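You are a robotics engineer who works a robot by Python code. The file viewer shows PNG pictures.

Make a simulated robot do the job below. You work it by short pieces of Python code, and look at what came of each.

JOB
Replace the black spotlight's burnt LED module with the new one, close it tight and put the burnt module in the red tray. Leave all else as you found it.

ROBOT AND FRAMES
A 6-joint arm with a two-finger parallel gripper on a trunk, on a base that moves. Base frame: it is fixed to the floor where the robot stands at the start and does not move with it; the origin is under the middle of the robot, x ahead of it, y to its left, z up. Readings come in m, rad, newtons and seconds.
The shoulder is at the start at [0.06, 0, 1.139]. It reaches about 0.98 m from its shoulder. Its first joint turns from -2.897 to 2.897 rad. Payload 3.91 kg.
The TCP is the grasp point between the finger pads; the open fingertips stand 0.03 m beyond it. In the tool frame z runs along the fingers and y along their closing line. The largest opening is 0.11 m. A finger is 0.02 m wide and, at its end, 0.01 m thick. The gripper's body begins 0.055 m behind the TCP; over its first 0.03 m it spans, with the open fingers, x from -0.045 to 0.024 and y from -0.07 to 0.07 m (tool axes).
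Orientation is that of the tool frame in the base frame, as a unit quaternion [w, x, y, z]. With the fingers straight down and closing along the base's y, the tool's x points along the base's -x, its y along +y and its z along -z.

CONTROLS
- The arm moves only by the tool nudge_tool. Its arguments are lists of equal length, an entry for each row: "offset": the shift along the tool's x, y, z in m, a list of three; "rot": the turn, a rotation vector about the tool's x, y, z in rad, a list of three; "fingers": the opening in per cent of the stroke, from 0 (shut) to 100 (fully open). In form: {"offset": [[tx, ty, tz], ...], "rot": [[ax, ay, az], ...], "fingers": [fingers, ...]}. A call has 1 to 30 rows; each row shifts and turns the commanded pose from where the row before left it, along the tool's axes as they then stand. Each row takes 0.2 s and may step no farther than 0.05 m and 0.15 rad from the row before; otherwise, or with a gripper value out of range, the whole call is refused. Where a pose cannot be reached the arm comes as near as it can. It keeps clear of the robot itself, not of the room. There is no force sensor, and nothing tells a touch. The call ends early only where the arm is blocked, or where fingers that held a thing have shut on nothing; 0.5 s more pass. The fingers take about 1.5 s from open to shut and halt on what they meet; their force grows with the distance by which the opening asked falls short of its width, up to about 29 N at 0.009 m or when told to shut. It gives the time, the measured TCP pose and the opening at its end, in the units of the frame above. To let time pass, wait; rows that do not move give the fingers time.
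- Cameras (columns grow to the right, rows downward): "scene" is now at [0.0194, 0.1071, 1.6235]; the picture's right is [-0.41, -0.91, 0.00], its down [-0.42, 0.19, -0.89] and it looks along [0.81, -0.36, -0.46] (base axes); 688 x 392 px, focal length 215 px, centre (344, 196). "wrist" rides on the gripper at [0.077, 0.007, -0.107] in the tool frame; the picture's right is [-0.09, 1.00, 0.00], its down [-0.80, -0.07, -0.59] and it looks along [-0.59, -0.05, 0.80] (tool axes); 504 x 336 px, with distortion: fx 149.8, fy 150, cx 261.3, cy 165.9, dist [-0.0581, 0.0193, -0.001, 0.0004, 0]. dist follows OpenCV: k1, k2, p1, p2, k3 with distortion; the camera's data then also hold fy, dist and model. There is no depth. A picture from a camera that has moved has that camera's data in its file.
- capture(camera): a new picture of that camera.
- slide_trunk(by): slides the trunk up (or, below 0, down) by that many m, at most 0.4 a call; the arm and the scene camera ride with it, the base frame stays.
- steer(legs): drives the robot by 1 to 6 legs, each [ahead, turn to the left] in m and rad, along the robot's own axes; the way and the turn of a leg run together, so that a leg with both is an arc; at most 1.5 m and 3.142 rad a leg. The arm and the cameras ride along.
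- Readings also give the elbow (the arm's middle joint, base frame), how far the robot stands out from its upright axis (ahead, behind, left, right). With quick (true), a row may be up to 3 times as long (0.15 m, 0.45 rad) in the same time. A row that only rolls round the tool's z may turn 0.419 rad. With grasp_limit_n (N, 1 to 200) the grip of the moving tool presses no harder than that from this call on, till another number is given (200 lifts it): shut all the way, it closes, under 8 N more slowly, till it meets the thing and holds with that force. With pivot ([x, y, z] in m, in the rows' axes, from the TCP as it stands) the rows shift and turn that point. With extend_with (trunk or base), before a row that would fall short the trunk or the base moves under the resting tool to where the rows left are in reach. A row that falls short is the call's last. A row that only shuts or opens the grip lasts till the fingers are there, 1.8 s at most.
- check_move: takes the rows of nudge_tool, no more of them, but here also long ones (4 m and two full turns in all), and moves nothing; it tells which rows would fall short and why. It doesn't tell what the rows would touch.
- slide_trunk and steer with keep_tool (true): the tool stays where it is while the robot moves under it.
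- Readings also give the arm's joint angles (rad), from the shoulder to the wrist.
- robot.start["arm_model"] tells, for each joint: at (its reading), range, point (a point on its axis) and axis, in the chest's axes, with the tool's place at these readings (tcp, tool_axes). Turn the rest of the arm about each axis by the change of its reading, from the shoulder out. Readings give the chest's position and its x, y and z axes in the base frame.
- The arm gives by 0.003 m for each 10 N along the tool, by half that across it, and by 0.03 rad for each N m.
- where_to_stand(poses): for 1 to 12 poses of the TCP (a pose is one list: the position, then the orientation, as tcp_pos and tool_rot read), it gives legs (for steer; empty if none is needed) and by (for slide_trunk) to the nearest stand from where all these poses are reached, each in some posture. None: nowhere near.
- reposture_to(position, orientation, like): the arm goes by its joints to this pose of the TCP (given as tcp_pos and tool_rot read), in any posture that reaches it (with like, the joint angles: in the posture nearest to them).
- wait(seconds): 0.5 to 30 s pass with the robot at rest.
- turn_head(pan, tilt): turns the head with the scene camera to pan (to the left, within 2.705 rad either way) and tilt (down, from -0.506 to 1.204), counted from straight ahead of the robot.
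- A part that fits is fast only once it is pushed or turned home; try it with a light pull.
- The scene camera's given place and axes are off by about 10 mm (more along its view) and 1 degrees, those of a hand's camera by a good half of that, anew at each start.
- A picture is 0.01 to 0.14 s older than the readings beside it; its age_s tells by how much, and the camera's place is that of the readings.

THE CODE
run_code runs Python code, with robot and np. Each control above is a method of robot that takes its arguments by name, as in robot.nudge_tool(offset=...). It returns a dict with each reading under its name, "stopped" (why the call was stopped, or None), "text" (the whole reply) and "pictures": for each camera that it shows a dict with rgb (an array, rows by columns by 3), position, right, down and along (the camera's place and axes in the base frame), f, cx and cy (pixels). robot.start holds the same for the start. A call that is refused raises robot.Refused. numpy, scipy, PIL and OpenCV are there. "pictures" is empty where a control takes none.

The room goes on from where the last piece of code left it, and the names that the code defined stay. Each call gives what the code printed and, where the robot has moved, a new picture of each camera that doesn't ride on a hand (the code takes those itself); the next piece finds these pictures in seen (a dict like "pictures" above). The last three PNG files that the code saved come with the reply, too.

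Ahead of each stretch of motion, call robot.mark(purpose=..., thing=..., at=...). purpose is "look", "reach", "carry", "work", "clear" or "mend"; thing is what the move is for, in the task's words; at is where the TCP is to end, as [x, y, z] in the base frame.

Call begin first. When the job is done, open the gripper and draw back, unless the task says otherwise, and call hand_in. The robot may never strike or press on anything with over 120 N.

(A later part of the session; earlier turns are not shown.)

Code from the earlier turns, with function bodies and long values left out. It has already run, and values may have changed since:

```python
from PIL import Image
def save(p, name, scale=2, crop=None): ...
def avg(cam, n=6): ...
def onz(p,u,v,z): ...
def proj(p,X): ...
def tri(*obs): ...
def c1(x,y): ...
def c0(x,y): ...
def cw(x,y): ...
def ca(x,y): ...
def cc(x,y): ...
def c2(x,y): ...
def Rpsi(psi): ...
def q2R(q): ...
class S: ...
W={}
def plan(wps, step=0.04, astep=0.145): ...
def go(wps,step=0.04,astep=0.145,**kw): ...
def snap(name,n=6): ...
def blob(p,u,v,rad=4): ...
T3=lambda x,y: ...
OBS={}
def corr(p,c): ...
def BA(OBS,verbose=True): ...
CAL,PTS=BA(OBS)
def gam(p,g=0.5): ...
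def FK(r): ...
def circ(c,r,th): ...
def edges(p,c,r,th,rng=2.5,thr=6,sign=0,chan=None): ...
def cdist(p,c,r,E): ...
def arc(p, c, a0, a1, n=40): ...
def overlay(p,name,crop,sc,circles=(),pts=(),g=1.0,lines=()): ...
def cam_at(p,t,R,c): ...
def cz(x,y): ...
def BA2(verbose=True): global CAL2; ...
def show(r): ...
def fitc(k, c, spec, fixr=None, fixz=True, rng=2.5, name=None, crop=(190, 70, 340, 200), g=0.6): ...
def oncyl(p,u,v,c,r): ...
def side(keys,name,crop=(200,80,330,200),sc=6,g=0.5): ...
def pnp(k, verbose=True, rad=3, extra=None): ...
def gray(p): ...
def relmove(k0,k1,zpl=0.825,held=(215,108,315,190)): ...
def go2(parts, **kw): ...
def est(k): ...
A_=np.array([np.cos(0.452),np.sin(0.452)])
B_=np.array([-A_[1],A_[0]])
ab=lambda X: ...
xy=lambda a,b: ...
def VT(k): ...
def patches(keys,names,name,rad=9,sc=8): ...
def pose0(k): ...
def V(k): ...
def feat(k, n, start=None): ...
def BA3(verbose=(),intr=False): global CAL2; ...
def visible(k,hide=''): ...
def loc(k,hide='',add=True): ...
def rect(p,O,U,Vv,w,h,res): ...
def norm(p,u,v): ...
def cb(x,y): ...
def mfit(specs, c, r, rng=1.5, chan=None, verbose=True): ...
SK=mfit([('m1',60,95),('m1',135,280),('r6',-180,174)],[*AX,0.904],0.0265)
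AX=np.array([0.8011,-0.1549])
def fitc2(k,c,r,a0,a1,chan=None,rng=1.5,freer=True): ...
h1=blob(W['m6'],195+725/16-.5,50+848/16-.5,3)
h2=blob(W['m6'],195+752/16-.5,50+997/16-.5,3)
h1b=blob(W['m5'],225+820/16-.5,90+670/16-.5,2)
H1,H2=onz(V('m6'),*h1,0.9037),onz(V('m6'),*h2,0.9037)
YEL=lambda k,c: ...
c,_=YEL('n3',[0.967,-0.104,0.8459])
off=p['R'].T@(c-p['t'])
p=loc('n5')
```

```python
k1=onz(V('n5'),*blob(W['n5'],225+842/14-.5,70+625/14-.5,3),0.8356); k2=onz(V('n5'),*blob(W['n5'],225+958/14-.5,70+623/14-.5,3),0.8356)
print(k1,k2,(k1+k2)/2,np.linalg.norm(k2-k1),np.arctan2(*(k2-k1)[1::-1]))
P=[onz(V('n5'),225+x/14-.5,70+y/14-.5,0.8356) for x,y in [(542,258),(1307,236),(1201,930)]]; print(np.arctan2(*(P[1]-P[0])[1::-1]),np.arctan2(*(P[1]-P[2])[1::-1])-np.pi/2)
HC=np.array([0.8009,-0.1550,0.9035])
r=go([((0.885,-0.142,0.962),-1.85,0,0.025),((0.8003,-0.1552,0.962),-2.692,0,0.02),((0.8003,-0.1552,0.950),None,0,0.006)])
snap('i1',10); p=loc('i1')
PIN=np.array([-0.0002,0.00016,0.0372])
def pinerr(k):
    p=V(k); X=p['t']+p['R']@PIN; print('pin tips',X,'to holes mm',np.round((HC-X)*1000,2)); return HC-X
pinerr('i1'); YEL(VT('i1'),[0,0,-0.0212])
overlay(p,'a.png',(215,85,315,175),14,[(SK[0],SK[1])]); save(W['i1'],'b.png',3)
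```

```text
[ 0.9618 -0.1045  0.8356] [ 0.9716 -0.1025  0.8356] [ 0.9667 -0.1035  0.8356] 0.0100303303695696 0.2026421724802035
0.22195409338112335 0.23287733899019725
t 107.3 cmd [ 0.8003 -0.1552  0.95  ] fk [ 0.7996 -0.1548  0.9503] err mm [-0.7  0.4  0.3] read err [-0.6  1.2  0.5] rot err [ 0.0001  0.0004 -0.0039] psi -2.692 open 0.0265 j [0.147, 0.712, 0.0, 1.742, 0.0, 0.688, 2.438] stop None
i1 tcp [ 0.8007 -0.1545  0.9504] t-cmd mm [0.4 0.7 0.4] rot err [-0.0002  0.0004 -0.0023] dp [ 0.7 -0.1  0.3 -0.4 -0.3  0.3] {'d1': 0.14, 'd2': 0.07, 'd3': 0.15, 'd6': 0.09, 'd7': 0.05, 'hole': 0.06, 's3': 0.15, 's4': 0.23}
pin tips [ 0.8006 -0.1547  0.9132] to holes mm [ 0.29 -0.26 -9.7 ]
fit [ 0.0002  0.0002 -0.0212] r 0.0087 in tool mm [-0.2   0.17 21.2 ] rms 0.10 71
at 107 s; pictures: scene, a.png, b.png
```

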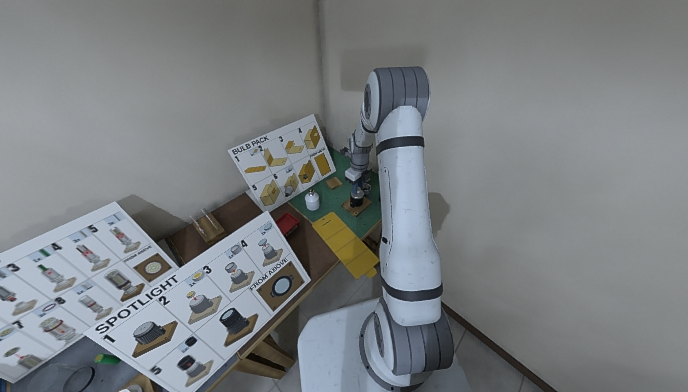

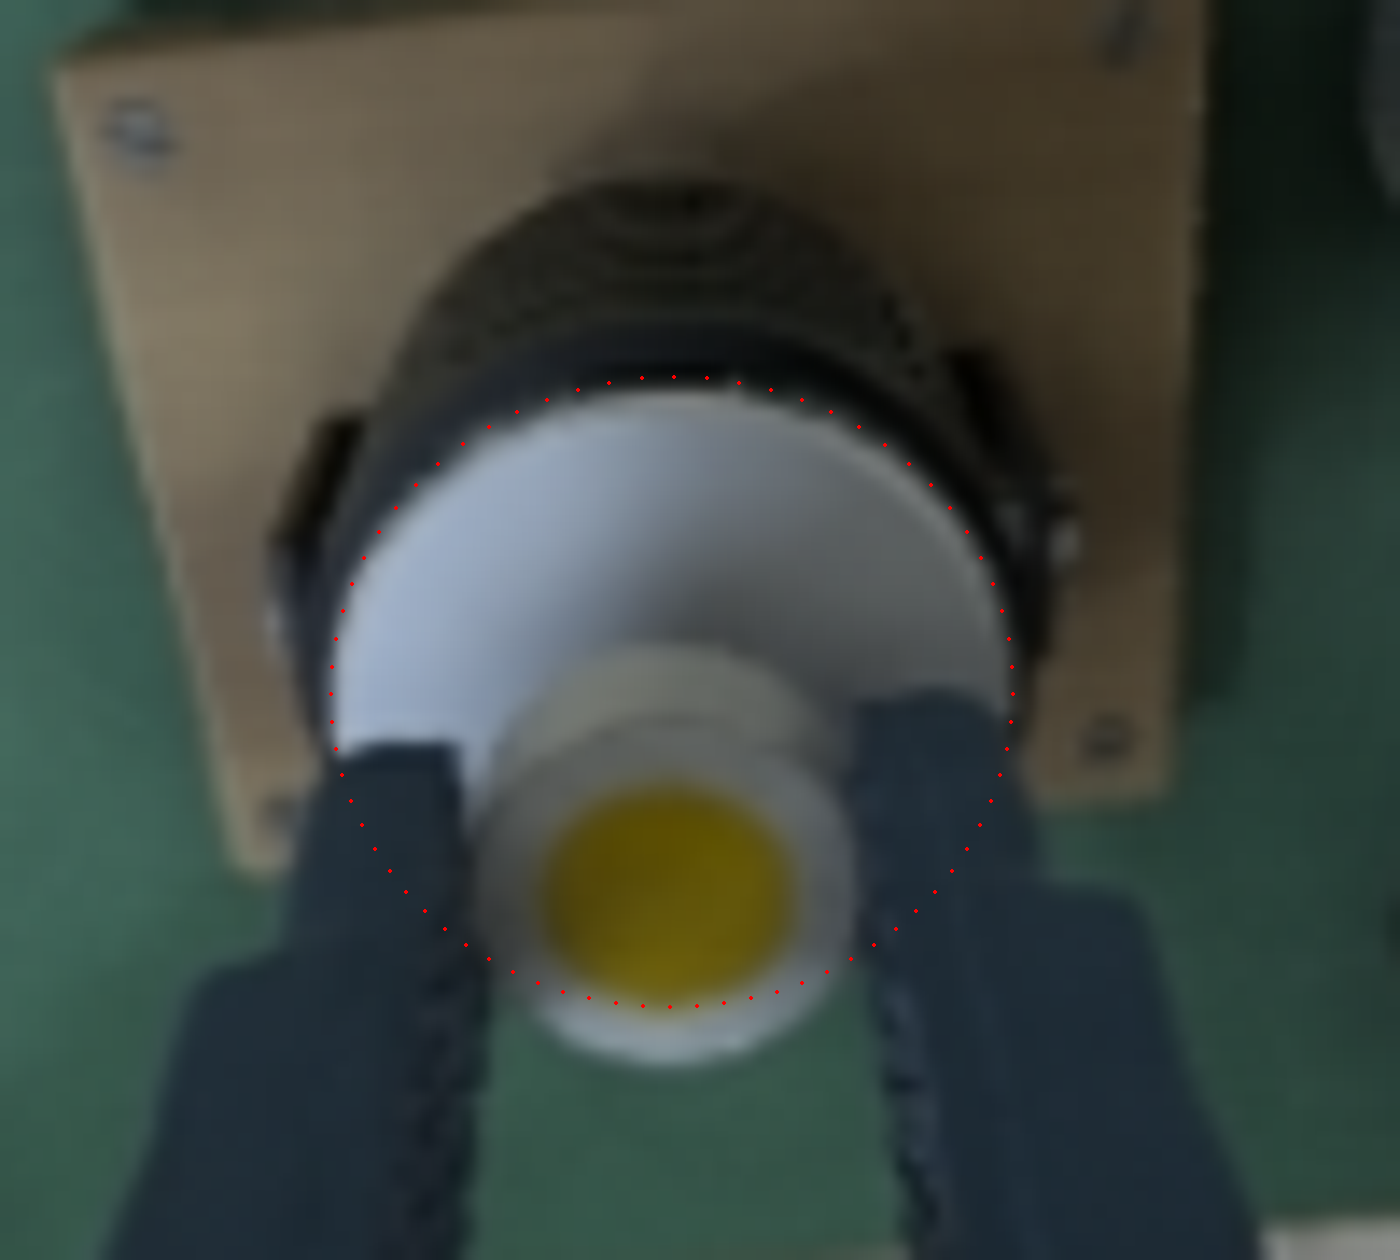

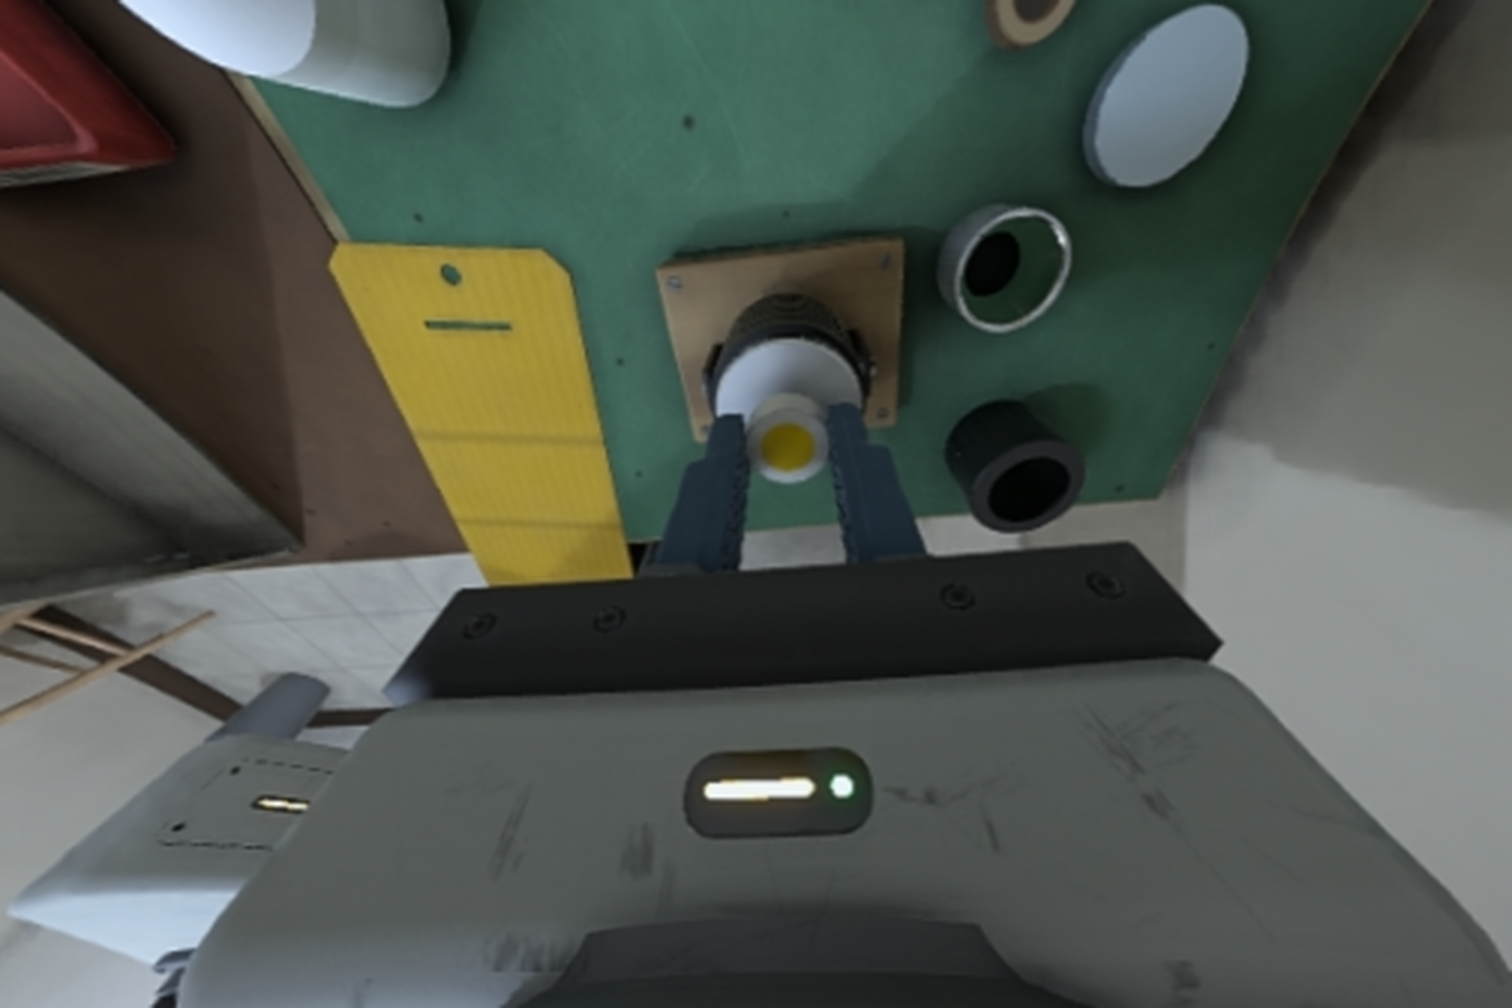

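```python
r=go([((0.8005,-0.1554,0.9423),-2.688,0,0.004)])
snap('i2',10); p=loc('i2'); e=pinerr('i2')
if np.linalg.norm(e[:2])<0.0005:
    robot.mark(purpose='work', thing="new LED module (press into the heat sink)", at=[0.8009,-0.155,0.935])
    r=go([((S.p[0],S.p[1],0.9365),None,0,0.0015)])
    snap('i3',10); p=loc('i3'); e=pinerr('i3'); YEL(VT('i3'),[0,0,-0.0212]); print(r['chest position'],r['chest axes'][2])
    side(['i2','i3'],'a.png',crop=(220,100,305,175),sc=10,g=0.7)
```

```text
t 108.1 cmd [ 0.8005 -0.1554  0.9423] fk [ 0.7996 -0.154   0.9422] err mm [-0.9  1.4 -0.1] read err [ 0.1  2.6 -0.6] rot err [-0.001   0.0035 -0.0056] psi -2.688 open 0.0265 j [0.145, 0.728, 0.0, 1.74, -0.003, 0.677, 2.44] stop None
i2 tcp [ 0.8008 -0.154   0.9425] t-cmd mm [0.3 1.4 0.2] rot err [-0.001   0.0031 -0.006 ] dp [-0.2 -0.3  0.4  0.3 -0.  -0.2] {'d1': 0.08, 'd2': 0.11, 'd3': 0.2, 'd6': 0.15, 'd7': 0.07, 'hole': 0.09, 's3': 0.27}
pin tips [ 0.8005 -0.1542  0.9053] to holes mm [ 0.37 -0.76 -1.76]
at 108 s; pictures: scene
```

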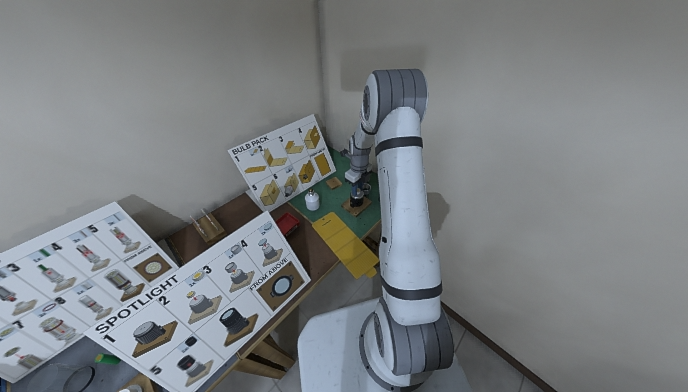

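```python
r=go([((0.8008,-0.1561,0.9417),None,0)])
snap('i3',10); p=loc('i3'); e=pinerr('i3')
if np.linalg.norm(e[:2])<0.0005:
    robot.mark(purpose='work', thing="new LED module (press into the heat sink)", at=[0.8009,-0.155,0.935])
    r=go([((S.p[0],S.p[1],0.9365),None,0,0.0014)])
    snap('i4',10); p=loc('i4'); e=pinerr('i4'); YEL(VT('i4'),[0,0,-0.0212]); print(r['chest position'],r['chest axes'][2])
    side(['i3','i4'],'a.png',crop=(220,100,305,175),sc=10,g=0.7)
```

```text
t 108.6 cmd [ 0.8008 -0.1561  0.9417] fk [ 0.8005 -0.1555  0.9425] err mm [-0.3  0.6  0.8] read err [0.1 0.1 0.6] rot err [ 0.0003  0.0013 -0.0069] psi -2.688 open 0.0265 j [0.148, 0.728, 0.0, 1.738, 0.0, 0.677, 2.436] stop None
i3 tcp [ 0.801  -0.1552  0.9423] t-cmd mm [0.2 0.9 0.6] rot err [ 0.0001  0.001  -0.006 ] dp [-0.4  0.7  0.5  0.3 -0.1  0.2] {'d1': 0.11, 'd2': 0.1, 'd3': 0.21, 'd6': 0.13, 'd7': 0.03, 'hole': 0.13, 's3': 0.31, 's4': 0.39}
pin tips [ 0.8008 -0.1554  0.9051] to holes mm [ 0.07  0.4  -1.64]
t 109.7 cmd [ 0.8008 -0.1561  0.9365] fk [ 0.8008 -0.1555  0.9402] err mm [0.  0.6 3.7] read err [-0.3  0.4  3.1] rot err [-0.0004 -0.0013 -0.0059] psi -2.688 open 0.0265 j [0.148, 0.733, 0.0, 1.738, 0.0, 0.67, 2.435] stop None
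i4 tcp [ 0.8011 -0.1554  0.9402] t-cmd mm [0.3 0.7 3.7] rot err [-0.0008 -0.0014 -0.0053] dp [ 0.4  0.3  0.4  0.2 -0.1 -0.2] {'d1': 0.1, 'd2': 0.1, 'd3': 0.17, 'd6': 0.15, 'd7': 0.05, 'hole': 0.02, 's3': 0.42, 's4': 0.04}
pin tips [ 0.801  -0.1556  0.903 ] to holes mm [-0.14  0.62  0.48]
fit [ 0.0001  0.0002 -0.0212] r 0.0088 in tool mm [-0.13  0.16 21.2 ] rms 0.11 71
[0.2042, -0.0066, 1.139] [-0.0006, 0.0002, 1.0]
at 110 s; pictures: scene, a.png
```

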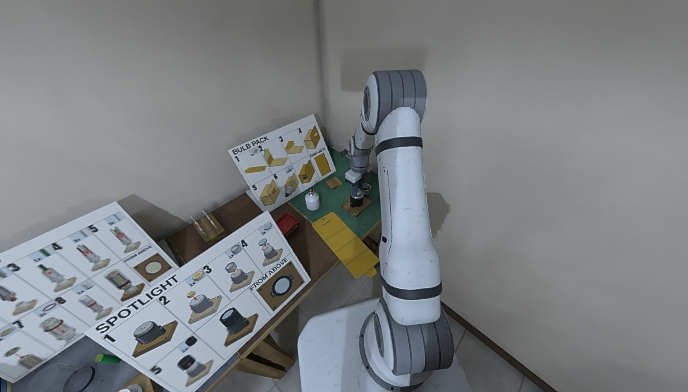

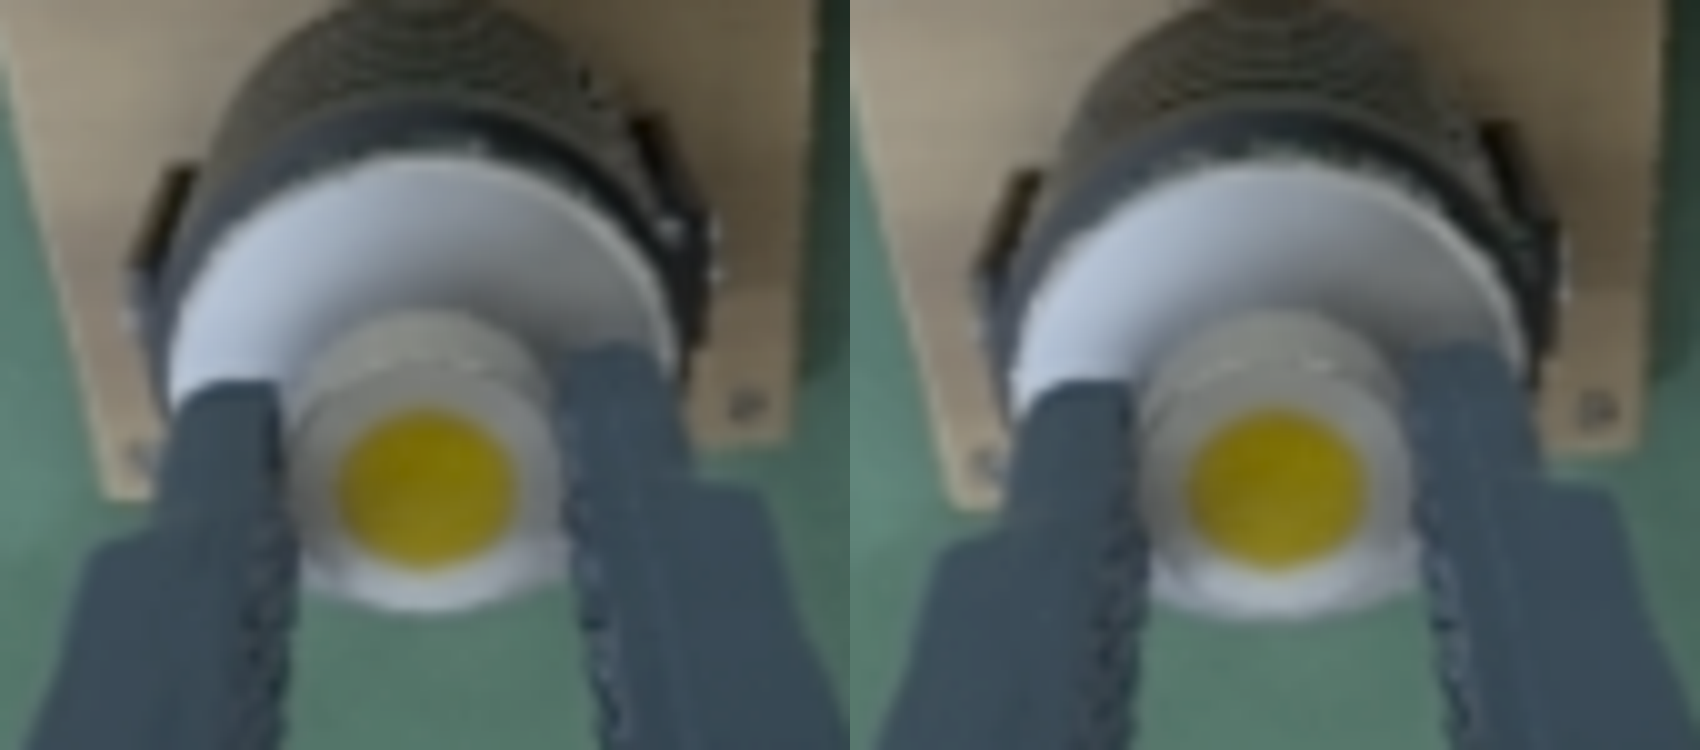

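```python
for nm,(uv6,uvn) in {'p1':(h1,cw(225,568)),'p2':(h2,cw(257,588))}.items():
    OBS[nm]={'m6':uv6,'n1':blob(W['n1'],*uvn,3)}; PTS[nm]=H1.copy() if nm=='p1' else H2.copy()
    for k in ('n2','n4','n5'):
        uv=proj(V(k),PTS[nm])[0]
        if uv.min()>5: OBS[nm][k]=blob(W[k],*uv,3); print(nm,k,uv,OBS[nm][k]-uv)
OBS['p1']['m5']=h1b
for k in ('n1','n2','n3','n4','n5'): OBS['d9'][k]=feat(k,'d9')
for k in ('i1','i2','i3','i4'): OBS['d8'][k]=feat(k,'d8')
m=BA3(('i4','m6','m3','n1','n4'))
print(PTS['p1'],PTS['p2']); HC=(PTS['p1']+PTS['p2'])/2; print('holes',HC,np.arctan2(*(PTS['p1']-PTS['p2'])[1::-1])-np.pi/2)
_vis=visible
def visible(k,hide=''): return _vis(k,hide+' p1 p2')
NM=mfit([(k,-180,174) for k in ('r6','r1','l1','m1','g3','a2','n1','n2','n3','m7')],[0.967,-0.104,0.8459],0.0087,chan=[0,0,1],rng=2)
c,_=YEL('n4',NM[0]); zt=(V('n4')['R'].T@(c-V('n4')['t']))[2]
c,_=YEL(VT('i4'),[0,0,-zt]); c,_=YEL(VT('n5'),[0,0,-zt]); PIN=np.array([-c[0],c[1],zt+0.016]); pinerr('i4')
for k in ('m3','i3','i4'): fitc(k,HC-[0,0,0.001],[(0.0268,40,78),(0.0268,-78,-40)],rng=1.5)
fitc2('m3',[*AX,0.9136],0.014,130,230,chan=[1,0,-1],freer=False)
```

```text
p1 n2 [ 40.5978 212.1757] [ 0.2965 -0.4384]
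p1 n4 [ 37.2586 214.4923] [ 0.5126 -0.2909]
p1 n5 [109.0456 155.3703] [ 0.5681 -0.0231]
p2 n2 [ 56.4841 218.8193] [ 0.4394 -0.2475]
p2 n4 [ 53.5837 221.0269] [ 0.6385 -0.1767]
p2 n5 [117.6614 163.7393] [ 0.3464 -0.1049]
c [-0.004  -0.001   0.0017 -0.001  -0.0025  0.0092] sd [0.0002 0.0002 0.0004 0.0008 0.0008 0.0011] m [0.0094 0.8203 0.8382] [0.0002 0.0004 0.0004]
circ {'rim': array([ 0.801 , -0.1551,  0.9431,  0.0295,  0.0207])} {'rim': array([0.0002, 0.0002, 0.0006, 0.0002, 0.0001])}
fing [ 0.47 -0.04  0.73  0.19 -1.1   0.49 -0.89  0.34  0.31  0.04  0.28  0.14 -0.62  0.47 -0.2   0.49]
i4 [ 0.4  0.1  0.4  0.  -0.  -0.1] t [ 0.8011 -0.1555  0.9402] t-cmd [0.3 0.6 3.7] res {'d1': 0.05, 'd2': 0.09, 'd3': 0.13, 'd6': 0.1, 'd7': 0.08, 'd8': 0.01, 'hole': 0.03, 's4': 0.05, 's3': 0.28}
m3 [ 0.2  0.4  0.4  0.2 -0.1  0.5] t [ 0.8014 -0.1556  0.9351] t-cmd [ 1.2 -0.5 -1.1] res {'d1': 0.05, 'd2': 0.09, 'd3': 0.02, 'd4': 0.07, 'd5': 0.1, 's1': 0.03, 's2': 0.09}
m6 [ 0.2  0.2  0.2  0.  -0.1 -0. ] t [ 0.8323 -0.1741  0.9645] t-cmd [-0.2  1.9 -0.5] res {'d1': 0.03, 'd2': 0.03, 'd4': 0.01, 'd5': 0.02, 's1': 0.13, 's2': 0.24, 's3': 0.41, 'p1': 0.04, 'p2': 0.02}
n1 [-0.4  0.2 -0.2  0.1  0.4  0.3] t [ 0.9689 -0.104   0.8924] t-cmd [2.4 0.5 0.4] res {'d1': 0.02, 'd2': 0.03, 'd4': 0.05, 's3': 0.23, 'd9': 0.06, 'p1': 0.05, 'p2': 0.07}
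n4 [-0.3 -0.1 -0.2  0.  -0.1  0.9] t [ 0.9678 -0.1044  0.8667] t-cmd [ 0.8 -0.6  0.2] res {'d1': 0.02, 'd2': 0.02, 'd4': 0.08, 'd9': 0.03, 'p1': 0.03, 'p2': 0.07}
[ 0.7988 -0.1507  0.9035] [ 0.8032 -0.1597  0.9034]
holes [ 0.801  -0.1552  0.9035] 0.4554346061274619
mfit [ 0.9678 -0.1042  0.8458] r 0.0087 [('r6', 59, 0.19), ('r1', 59, 0.16), ('l1', 59, 0.15), ('m1', 59, 0.19), ('g3', 59, 0.22), ('a2', 45, 0.07), ('n1', 59, 0.13), ('n2', 59, 0.15), ('n3', 59, 0.09), ('m7', 59, 0.14)]
fit [ 0.968  -0.1044  0.8458] r 0.0087 in tool mm [ 0.    0.23 20.9 ] rms 0.08 71
fit [-0.0001  0.0002 -0.0209] r 0.0088 in tool mm [ 0.12  0.23 20.9 ] rms 0.11 71
fit [-0.      0.0002 -0.0209] r 0.0087 in tool mm [ 0.02  0.22 20.9 ] rms 0.08 71
pin tips [ 0.8013 -0.1558  0.9033] to holes mm [-0.27  0.58  0.14]
fit [ 0.7999 -0.1549  0.9025] r [0.0261 0.028 ] in tool mm [ 1.36 -0.93 32.69] rms 0.21 [8, 8]
fit [ 0.801  -0.1551  0.9025] r [0.0269 0.0275] in tool mm [ 0.18 -0.18 39.9 ] rms 0.15 [8, 8]
fit [ 0.8012 -0.1555  0.9025] r [0.0275 0.027 ] in tool mm [ 0.09 -0.05 37.76] rms 0.22 [8, 8]
fit [ 0.8014 -0.1553  0.9136] r 0.0140 in tool mm [ 0.24  0.2  21.53] rms 0.23 20
at 110 s; pictures: none, as the robot has not moved
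```

```python
r=go([((S.p[0],S.p[1],0.9393),None,0),((0.80055,-0.15555,0.9392),None,0),(None,None,0)])
snap('i5',10); p=loc('i5'); e=pinerr('i5'); relmove('i4','i5',held=(235,95,295,190))
```

```text
t 110.3 cmd [ 0.8005 -0.1555  0.9392] fk [ 0.8002 -0.1557  0.9413] err mm [-0.4 -0.2  2.1] read err [ 0.  -0.2  0.3] rot err [ 0.0003  0.0013 -0.0069] psi -2.688 open 0.0265 j [0.148, 0.731, 0.0, 1.74, 0.0, 0.672, 2.436] stop None
i5 tcp [ 0.8012 -0.1556  0.9403] t-cmd mm [ 0.6 -0.1  1.1] rot err [-0.0003  0.0006 -0.0057] dp [ 0.9  0.2  0.   0.1 -0.2  0.1] {'d1': 0.08, 'd2': 0.08, 'd3': 0.16, 'd6': 0.07, 'd7': 0.05, 'hole': 0.04, 's3': 0.28, 's4': 0.17}
pin tips [ 0.8013 -0.1558  0.9034] to holes mm [-0.24  0.63  0.09]
moved mm [ 0.07  0.   -0.1 ] rot [ 0.0005  0.0016 -0.    ] n 78 med res px 0.07
at 110 s; pictures: scene
```

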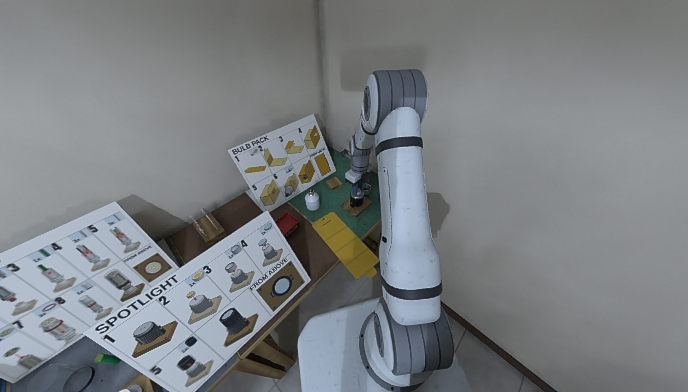

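```python
r=go([((0.8003,-0.1549,0.9396),None,0),(None,None,0)])
snap('i6',10); p=loc('i6'); e=pinerr('i6'); relmove('i5','i6',held=(235,95,295,190))
```

```text
t 110.8 cmd [ 0.8003 -0.1549  0.9396] fk [ 0.8009 -0.1563  0.942 ] err mm [ 0.6 -1.4  2.4] read err [ 0.3 -0.7  0. ] rot err [-0.0029  0.     -0.006 ] psi -2.688 open 0.0265 j [0.147, 0.731, 0.0, 1.738, -0.005, 0.672, 2.44] stop None
i6 tcp [ 0.8011 -0.1555  0.9404] t-cmd mm [ 0.8 -0.6  0.8] rot err [-0.0025  0.0005 -0.0056] dp [ 0.6  0.5 -0.1  0.4 -0.1 -0.1] {'d1': 0.08, 'd2': 0.06, 'd3': 0.14, 'd6': 0.11, 'd7': 0.04, 'hole': 0.02, 's3': 0.16, 's4': 0.25}
pin tips [ 0.8012 -0.1558  0.9035] to holes mm [-0.19  0.58 -0.03]
moved mm [-0.12  0.15 -0.02] rot [-0.0017 -0.0003 -0.0002] n 77 med res px 0.07
at 111 s; pictures: scene
```

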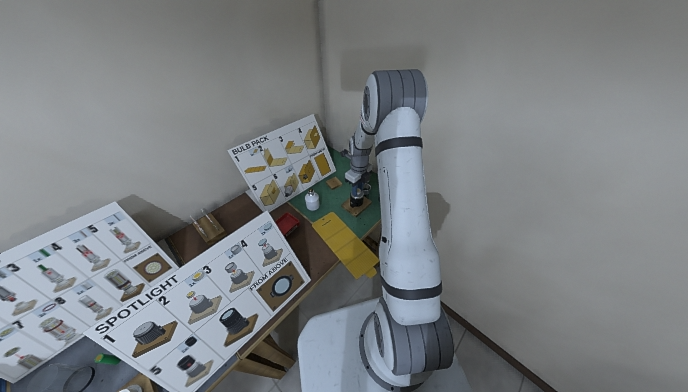

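```python
r=go([((0.80005,-0.15425,0.9396),None,0),(None,None,0)])
snap('i7',10); p=loc('i7'); e=pinerr('i7'); relmove('i6','i7',held=(235,95,295,190))
```

```text
t 111.3 cmd [ 0.8001 -0.1542  0.9396] fk [ 0.8004 -0.1561  0.9414] err mm [ 0.4 -1.9  1.8] read err [ 0.4 -1.3  0. ] rot err [-0.0034 -0.0017 -0.008 ] psi -2.688 open 0.0265 j [0.147, 0.73, 0.0, 1.742, -0.005, 0.667, 2.442] stop None
i7 tcp [ 0.8011 -0.1554  0.9404] t-cmd mm [ 1.  -1.1  0.8] rot err [-0.0038 -0.002  -0.0058] dp [ 0.4  0.2  0.  -0.3 -0.2  0.5] {'d1': 0.11, 'd2': 0.05, 'd3': 0.14, 'd6': 0.07, 'd7': 0.04, 'hole': 0.05, 's3': 0.25, 's4': 0.07}
pin tips [ 0.8012 -0.1557  0.9035] to holes mm [-0.21  0.52 -0.02]
moved mm [-0.13  0.19  0.03] rot [-0.0018 -0.0022 -0.0001] n 76 med res px 0.07
at 111 s; pictures: scene
```

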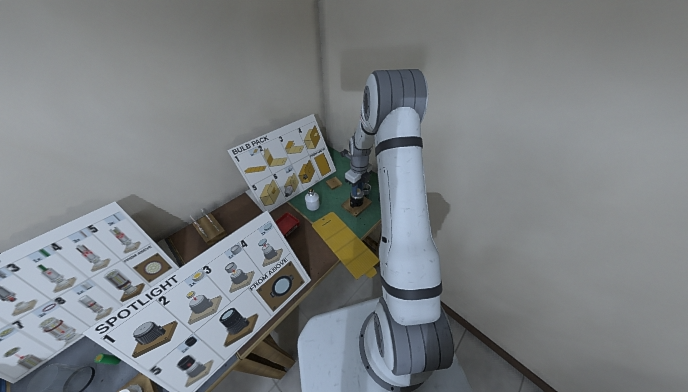

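```python
r=go([((0.8002,-0.1545,0.9388),-2.648,0),(None,-2.728,0),(None,-2.688,0)],astep=0.021)
snap('i8',10); p=loc('i8'); e=pinerr('i8'); relmove('i7','i8',held=(235,95,295,190)); YEL(VT('i8'),[0,0,-zt])
```

```text
t 113.1 cmd [ 0.8002 -0.1545  0.9388] fk [ 0.8004 -0.1555  0.9414] err mm [ 0.2 -1.   2.6] read err [ 0.2 -0.7  0.9] rot err [-0.0055 -0.0002 -0.0109] psi -2.688 open 0.0265 j [0.145, 0.73, 0.0, 1.742, -0.009, 0.668, 2.45] stop None
i8 tcp [ 0.801  -0.1551  0.9404] t-cmd mm [ 0.8 -0.6  1.6] rot err [-0.0055  0.0001 -0.0124] dp [ 0.1  0.4  0.4  0.1 -0.2 -1.1] {'d1': 0.05, 'd2': 0.09, 'd3': 0.13, 'd6': 0.14, 'd7': 0.05, 'hole': 0.06, 's3': 0.22, 's4': 0.34}
pin tips [ 0.8011 -0.1555  0.9035] to holes mm [-0.11  0.28 -0.04]
moved mm [ 0.03  0.1  -0.01] rot [-0.0007  0.0022 -0.0072] n 76 med res px 0.11
fit [-0.0001  0.0002 -0.0209] r 0.0088 in tool mm [ 0.12  0.22 20.9 ] rms 0.12 71
at 113 s; pictures: scene
```

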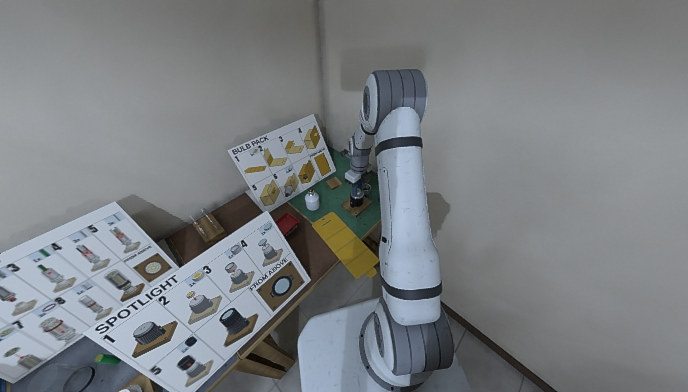

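```python
for k in ('m4','m5','m6','m7'):
    print(k,end=' '); fitc2(VT(k),[0,0,-0.0216],0.0138,120,240,chan=[1,-1,0] if k!='m4' else [1,0,-1],freer=False)
    print('   bottom',end=' '); fitc2(VT(k),[0,0,-0.0316],0.0138,-55,55,freer=False)
for k in ('n4','n5','i1','i8'):
    print(k,end=' '); fitc2(VT(k),[0,0,-0.0206],0.0138,120,240,freer=False)
    print('   bottom',end=' '); fitc2(VT(k),[0,0,-0.0306],0.0138,-55,55,freer=False)
u1=blob(W['n5'],225+842/14-.5,70+625/14-.5,3); u2=blob(W['n5'],225+958/14-.5,70+623/14-.5,3)
for z in (0.835,0.836):
    k1,k2=onz(V('n5'),*u1,z),onz(V('n5'),*u2,z); p=V('n4'); print(z,(k1+k2)/2,'in tool',p['R'].T@(k1-p['t'])*1000,p['R'].T@(k2-p['t'])*1000)
for k in ('m3','m4','i4','i8'):
    p=V(k); print(k,'holes in tool',p['R'].T@(PTS['p1']-p['t'])*1000,p['R'].T@(PTS['p2']-p['t'])*1000)
def ortho(k,c,half,res=0.00005,g=0.8):
    p=V(k); n=int(2*half/res); q=dict(p); q['rgb']=gam(p,g)
    return rect(q,np.array(c)+half*np.r_[B_,0]+half*np.r_[A_,0],np.r_[-B_,0],np.r_[-A_,0],n,n,res)
Image.fromarray(np.hstack([ortho('m6',HC,0.012,0.00004),ortho('n4',HC,0.012,0.00004),ortho('n5',[0.9678,-0.1042,0.8358],0.012,0.00004)])).save('a.png')
side(['m4','i8'],'b.png',crop=(220,100,305,175),sc=10,g=0.7)
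s8=avg('scene',12); save(gam(s8,0.7),'c.png',24,(335,165,385,215))
```

```text
m4 fit [ 0.0004  0.     -0.0216] r 0.0138 in tool mm [-0.38  0.03 21.6 ] rms 0.26 22
   bottom fit [-0.0006  0.0002 -0.0316] r 0.0138 in tool mm [ 0.58  0.2  31.6 ] rms 0.09 22
m5 fit [ 0.0003  0.0006 -0.0216] r 0.0138 in tool mm [-0.26  0.55 21.6 ] rms 0.25 24
   bottom fit [-0.0006  0.0001 -0.0316] r 0.0138 in tool mm [ 0.59  0.08 31.6 ] rms 0.24 21
m6 fit [ 0.0002  0.0003 -0.0216] r 0.0138 in tool mm [-0.17  0.33 21.6 ] rms 0.29 23
   bottom fit [-0.0006  0.0002 -0.0316] r 0.0138 in tool mm [ 0.6   0.17 31.6 ] rms 0.16 22
m7 fit [ 0.0003  0.0006 -0.0216] r 0.0138 in tool mm [-0.34  0.61 21.6 ] rms 0.31 21
   bottom fit [-0.0005  0.0002 -0.0316] r 0.0138 in tool mm [ 0.52  0.18 31.6 ] rms 0.14 22
n4 fit [-0.0006  0.0003 -0.0206] r 0.0138 in tool mm [ 0.58  0.29 20.6 ] rms 0.09 24
   bottom fit [-0.001   0.0001 -0.0306] r 0.0138 in tool mm [ 0.96  0.1  30.6 ] rms 0.10 22
n5 fit [-0.0006  0.0003 -0.0206] r 0.0138 in tool mm [ 0.61  0.27 20.6 ] rms 0.13 24
   bottom fit [-0.001   0.0002 -0.0306] r 0.0138 in tool mm [ 1.01  0.19 30.6 ] rms 0.09 20
i1 fit [-0.0007  0.0003 -0.0206] r 0.0138 in tool mm [ 0.71  0.26 20.6 ] rms 0.25 23
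   bottom fit [-0.001   0.0002 -0.0306] r 0.0138 in tool mm [ 0.98  0.25 30.6 ] rms 0.16 21
i8 fit [ 0.0003 -0.0009 -0.0206] r 0.0138 in tool mm [-0.31 -0.85 20.6 ] rms 0.49 18
   bottom fit [-0.0009  0.0003 -0.0306] r 0.0138 in tool mm [ 0.88  0.31 30.6 ] rms 0.10 22
0.835 [ 0.9677 -0.1039  0.835 ] in tool [ 0.642  -5.0325 31.6799] [ 0.3692  5.0557 31.6737]
0.836 [ 0.9674 -0.1036  0.836 ] in tool [ 0.9611 -5.1809 30.6801] [ 0.6899  4.8519 30.674 ]
m3 holes in tool [ 5.5407 -0.074  31.6705] [-4.4119  0.0141 31.6978]
m4 holes in tool [ 4.7381 -0.012  38.9636] [-5.2144  0.0754 39.0178]
i4 holes in tool [-0.0065 -5.3965 36.7483] [ 0.0645  4.5562 36.78  ]
i8 holes in tool [-0.0294 -5.0599 36.9134] [ 0.1125  4.8919 36.979 ]
at 113 s; pictures: a.png, b.png, c.png
```

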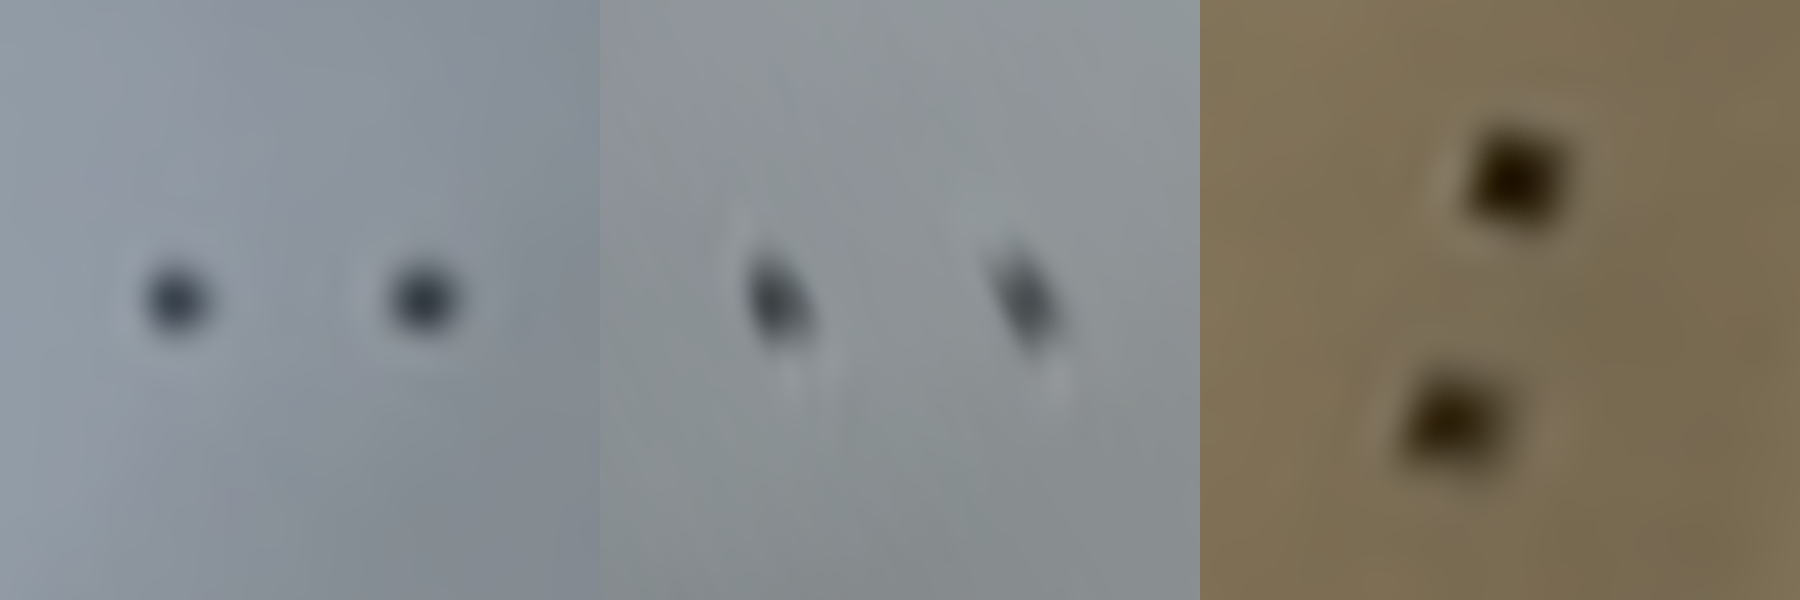

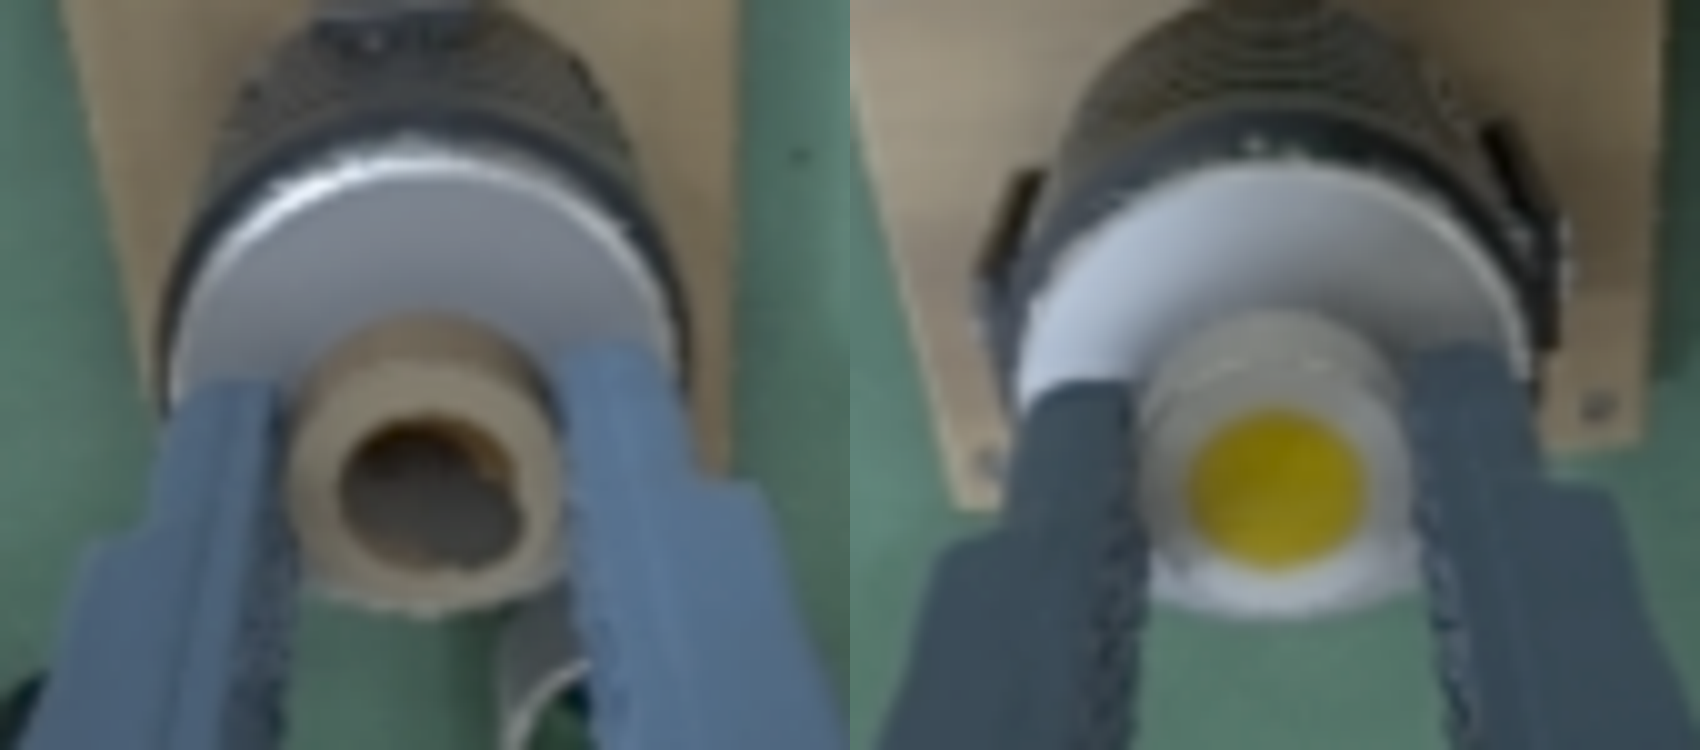

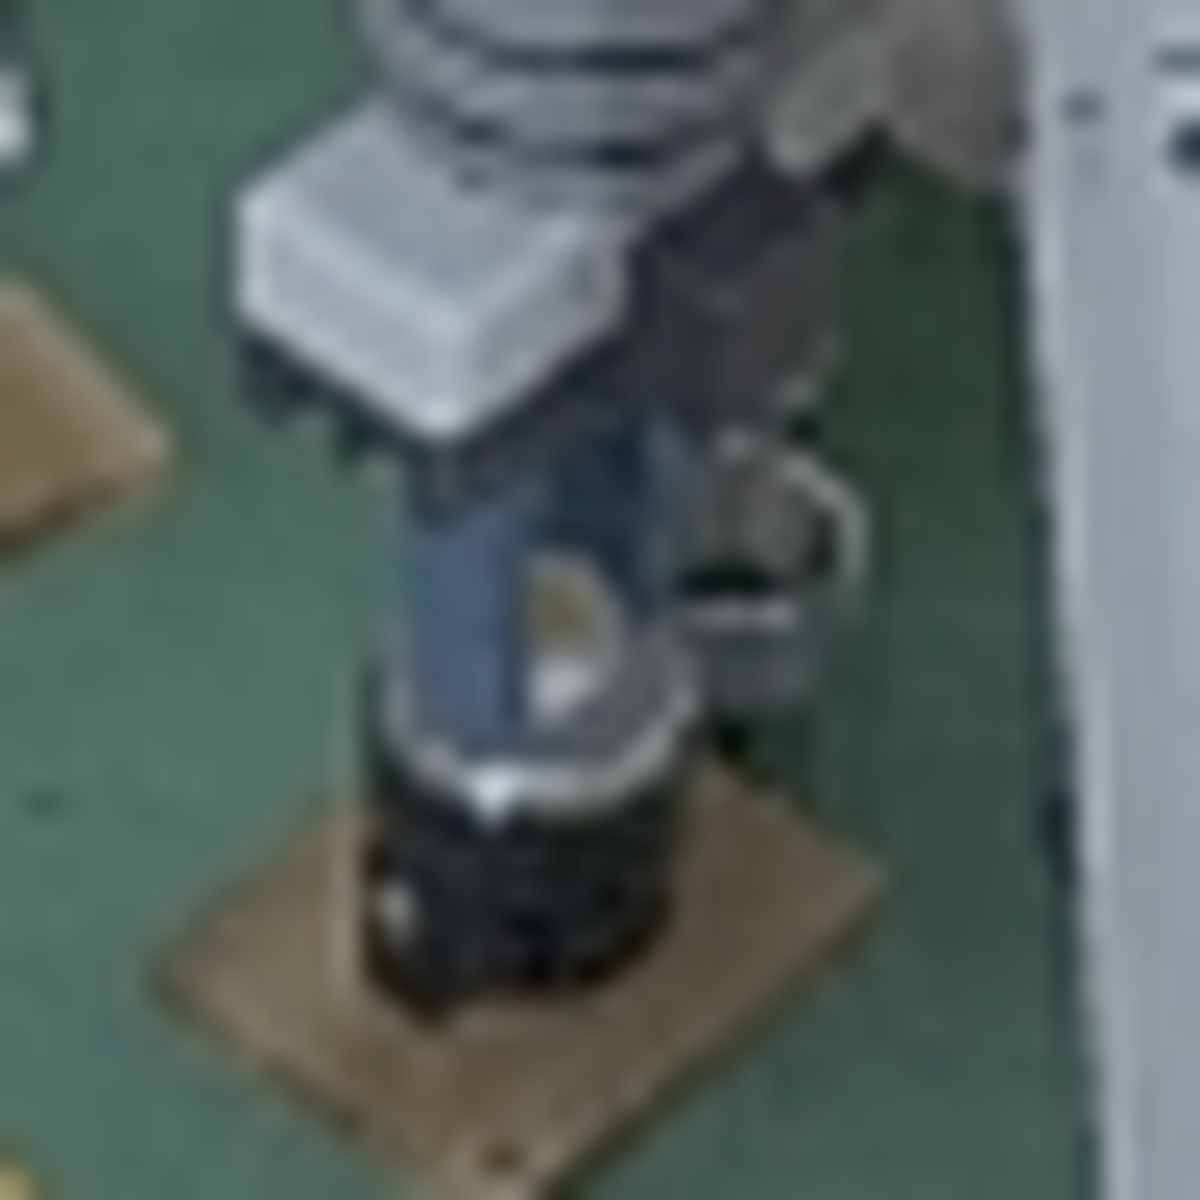

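```python
PIN=np.array([0.00093,0.0001,0.0368]); pinerr('i8')
r=go([((0.7997,-0.1553,0.9410),-2.684,0),(None,None,0)])
snap('i9',10); p=loc('i9'); e=pinerr('i9'); relmove('i8','i9',held=(235,95,295,190))
```

```text
pin tips [ 0.8019 -0.155   0.9036] to holes mm [-0.88 -0.21 -0.14]
t 113.6 cmd [ 0.7997 -0.1553  0.941 ] fk [ 0.8004 -0.1554  0.9428] err mm [ 0.7 -0.1  1.8] read err [-0.5  1.  -0.7] rot err [-0.0012 -0.0054 -0.0069] psi -2.684 open 0.0265 j [0.147, 0.726, 0.0, 1.745, 0.0, 0.665, 2.433] stop None
i9 tcp [ 0.8005 -0.1549  0.9409] t-cmd mm [ 0.8  0.4 -0.1] rot err [-0.0011 -0.0049 -0.0053] dp [ 0.1 -0.9 -0.   0.1  0.   0.7] {'d1': 0.1, 'd2': 0.05, 'd3': 0.21, 'd6': 0.05, 'd7': 0.03, 'hole': 0.06, 's3': 0.17}
pin tips [ 0.8015 -0.1546  0.9041] to holes mm [-0.5  -0.61 -0.67]
moved mm [-0.73  0.28  0.34] rot [ 0.0048 -0.0065  0.0119] n 78 med res px 0.18
at 114 s; pictures: scene
```

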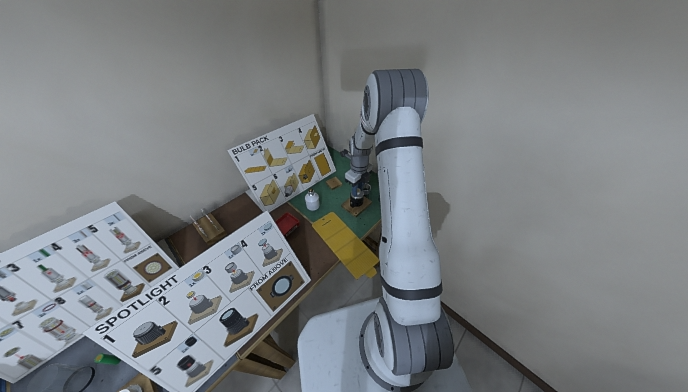

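```python
r=go([((0.7992,-0.15575,0.9410),None,0),(None,None,0)])
snap('i10',10); p=loc('i10'); e=pinerr('i10')
def press(name):
    r=go([((S.p[0],S.p[1],0.9372),None,0,0.0013)])
    snap(name,10); p=loc(name); e=pinerr(name); YEL(VT(name),[0,0,-zt]); print(r['chest position'],r['chest axes'][2])
if np.linalg.norm(e[:2])<0.0003: press('i11')
```

```text
t 114.1 cmd [ 0.7992 -0.1557  0.941 ] fk [ 0.8003 -0.155   0.9431] err mm [1.1 0.7 2.1] read err [0.2 0.8 0.4] rot err [ 0.0019 -0.0042 -0.0048] psi -2.684 open 0.0265 j [0.148, 0.726, 0.0, 1.744, 0.005, 0.668, 2.426] stop None
i10 tcp [ 0.8004 -0.1546  0.9415] t-cmd mm [1.2 1.1 0.5] rot err [ 0.0025 -0.0032 -0.0046] dp [ 0.1 -0.5 -0.1 -0.2 -0.1 -0.5] {'d1': 0.06, 'd2': 0.1, 'd3': 0.13, 'd6': 0.09, 'd7': 0.06, 'hole': 0.11, 's2': 0.17, 's3': 0.03}
pin tips [ 0.8014 -0.1542  0.9047] to holes mm [-0.35 -0.97 -1.23]
at 114 s; pictures: scene
```

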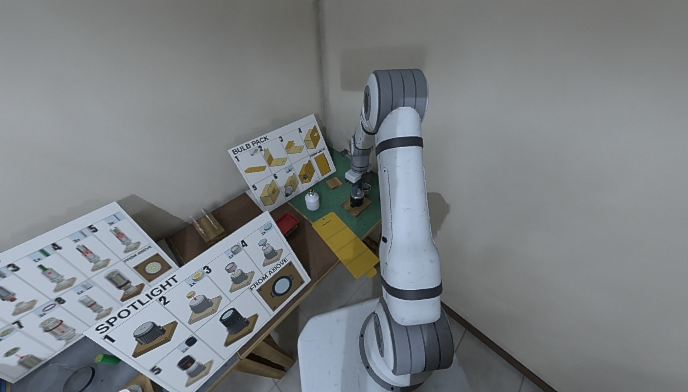

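```python
r=go([((0.7990,-0.15645,0.9408),None,0),(None,None,0)])
snap('i11',10); p=loc('i11'); e=pinerr('i11')
if np.linalg.norm(e[:2])<0.00045: press('i12')
```

```text
t 114.6 cmd [ 0.799  -0.1565  0.9408] fk [ 0.8002 -0.1555  0.9432] err mm [1.2 0.9 2.4] read err [1.2 1.8 1.3] rot err [ 0.0042 -0.0049 -0.007 ] psi -2.684 open 0.0265 j [0.15, 0.726, 0.0, 1.744, 0.009, 0.668, 2.423] stop None
i11 tcp [ 0.8007 -0.1554  0.942 ] t-cmd mm [1.7 1.1 1.2] rot err [ 0.0036 -0.0046 -0.0049] dp [ 0.7 -0.4 -0.4  0.2 -0.2  1. ] {'d1': 0.08, 'd2': 0.06, 'd3': 0.21, 'd6': 0.05, 'd7': 0.04, 'hole': 0.15, 's3': 0.25, 's4': 0.27}
pin tips [ 0.8018 -0.1549  0.9052] to holes mm [-0.75 -0.27 -1.74]
at 115 s; pictures: scene
```

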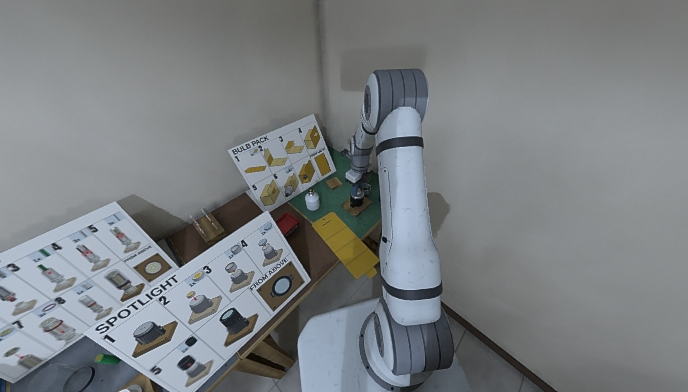

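```python
r=go([((0.7985,-0.1564,0.9398),None,0),((0.7985,-0.1564,0.9385),None,0),(None,None,0)])
snap('i12',10); p=loc('i12'); e=pinerr('i12')
```

```text
t 115.4 cmd [ 0.7985 -0.1564  0.9385] fk [ 0.8009 -0.1562  0.9421] err mm [2.4 0.2 3.6] read err [1.9 0.6 2.8] rot err [ 0.0017 -0.0043 -0.0048] psi -2.684 open 0.0265 j [0.15, 0.73, 0.0, 1.74, 0.005, 0.668, 2.424] stop None
i12 tcp [ 0.8013 -0.156   0.941 ] t-cmd mm [2.8 0.4 2.5] rot err [ 0.0026 -0.0043 -0.0049] dp [ 0.1 -0.3 -0.5  0.6 -0.2  0.3] {'d1': 0.06, 'd2': 0.07, 'd3': 0.18, 'd6': 0.08, 'd7': 0.06, 'hole': 0.05, 's2': 0.09, 's3': 0.08}
pin tips [ 0.8023 -0.1556  0.9042] to holes mm [-1.29  0.37 -0.76]
at 115 s; pictures: scene
```

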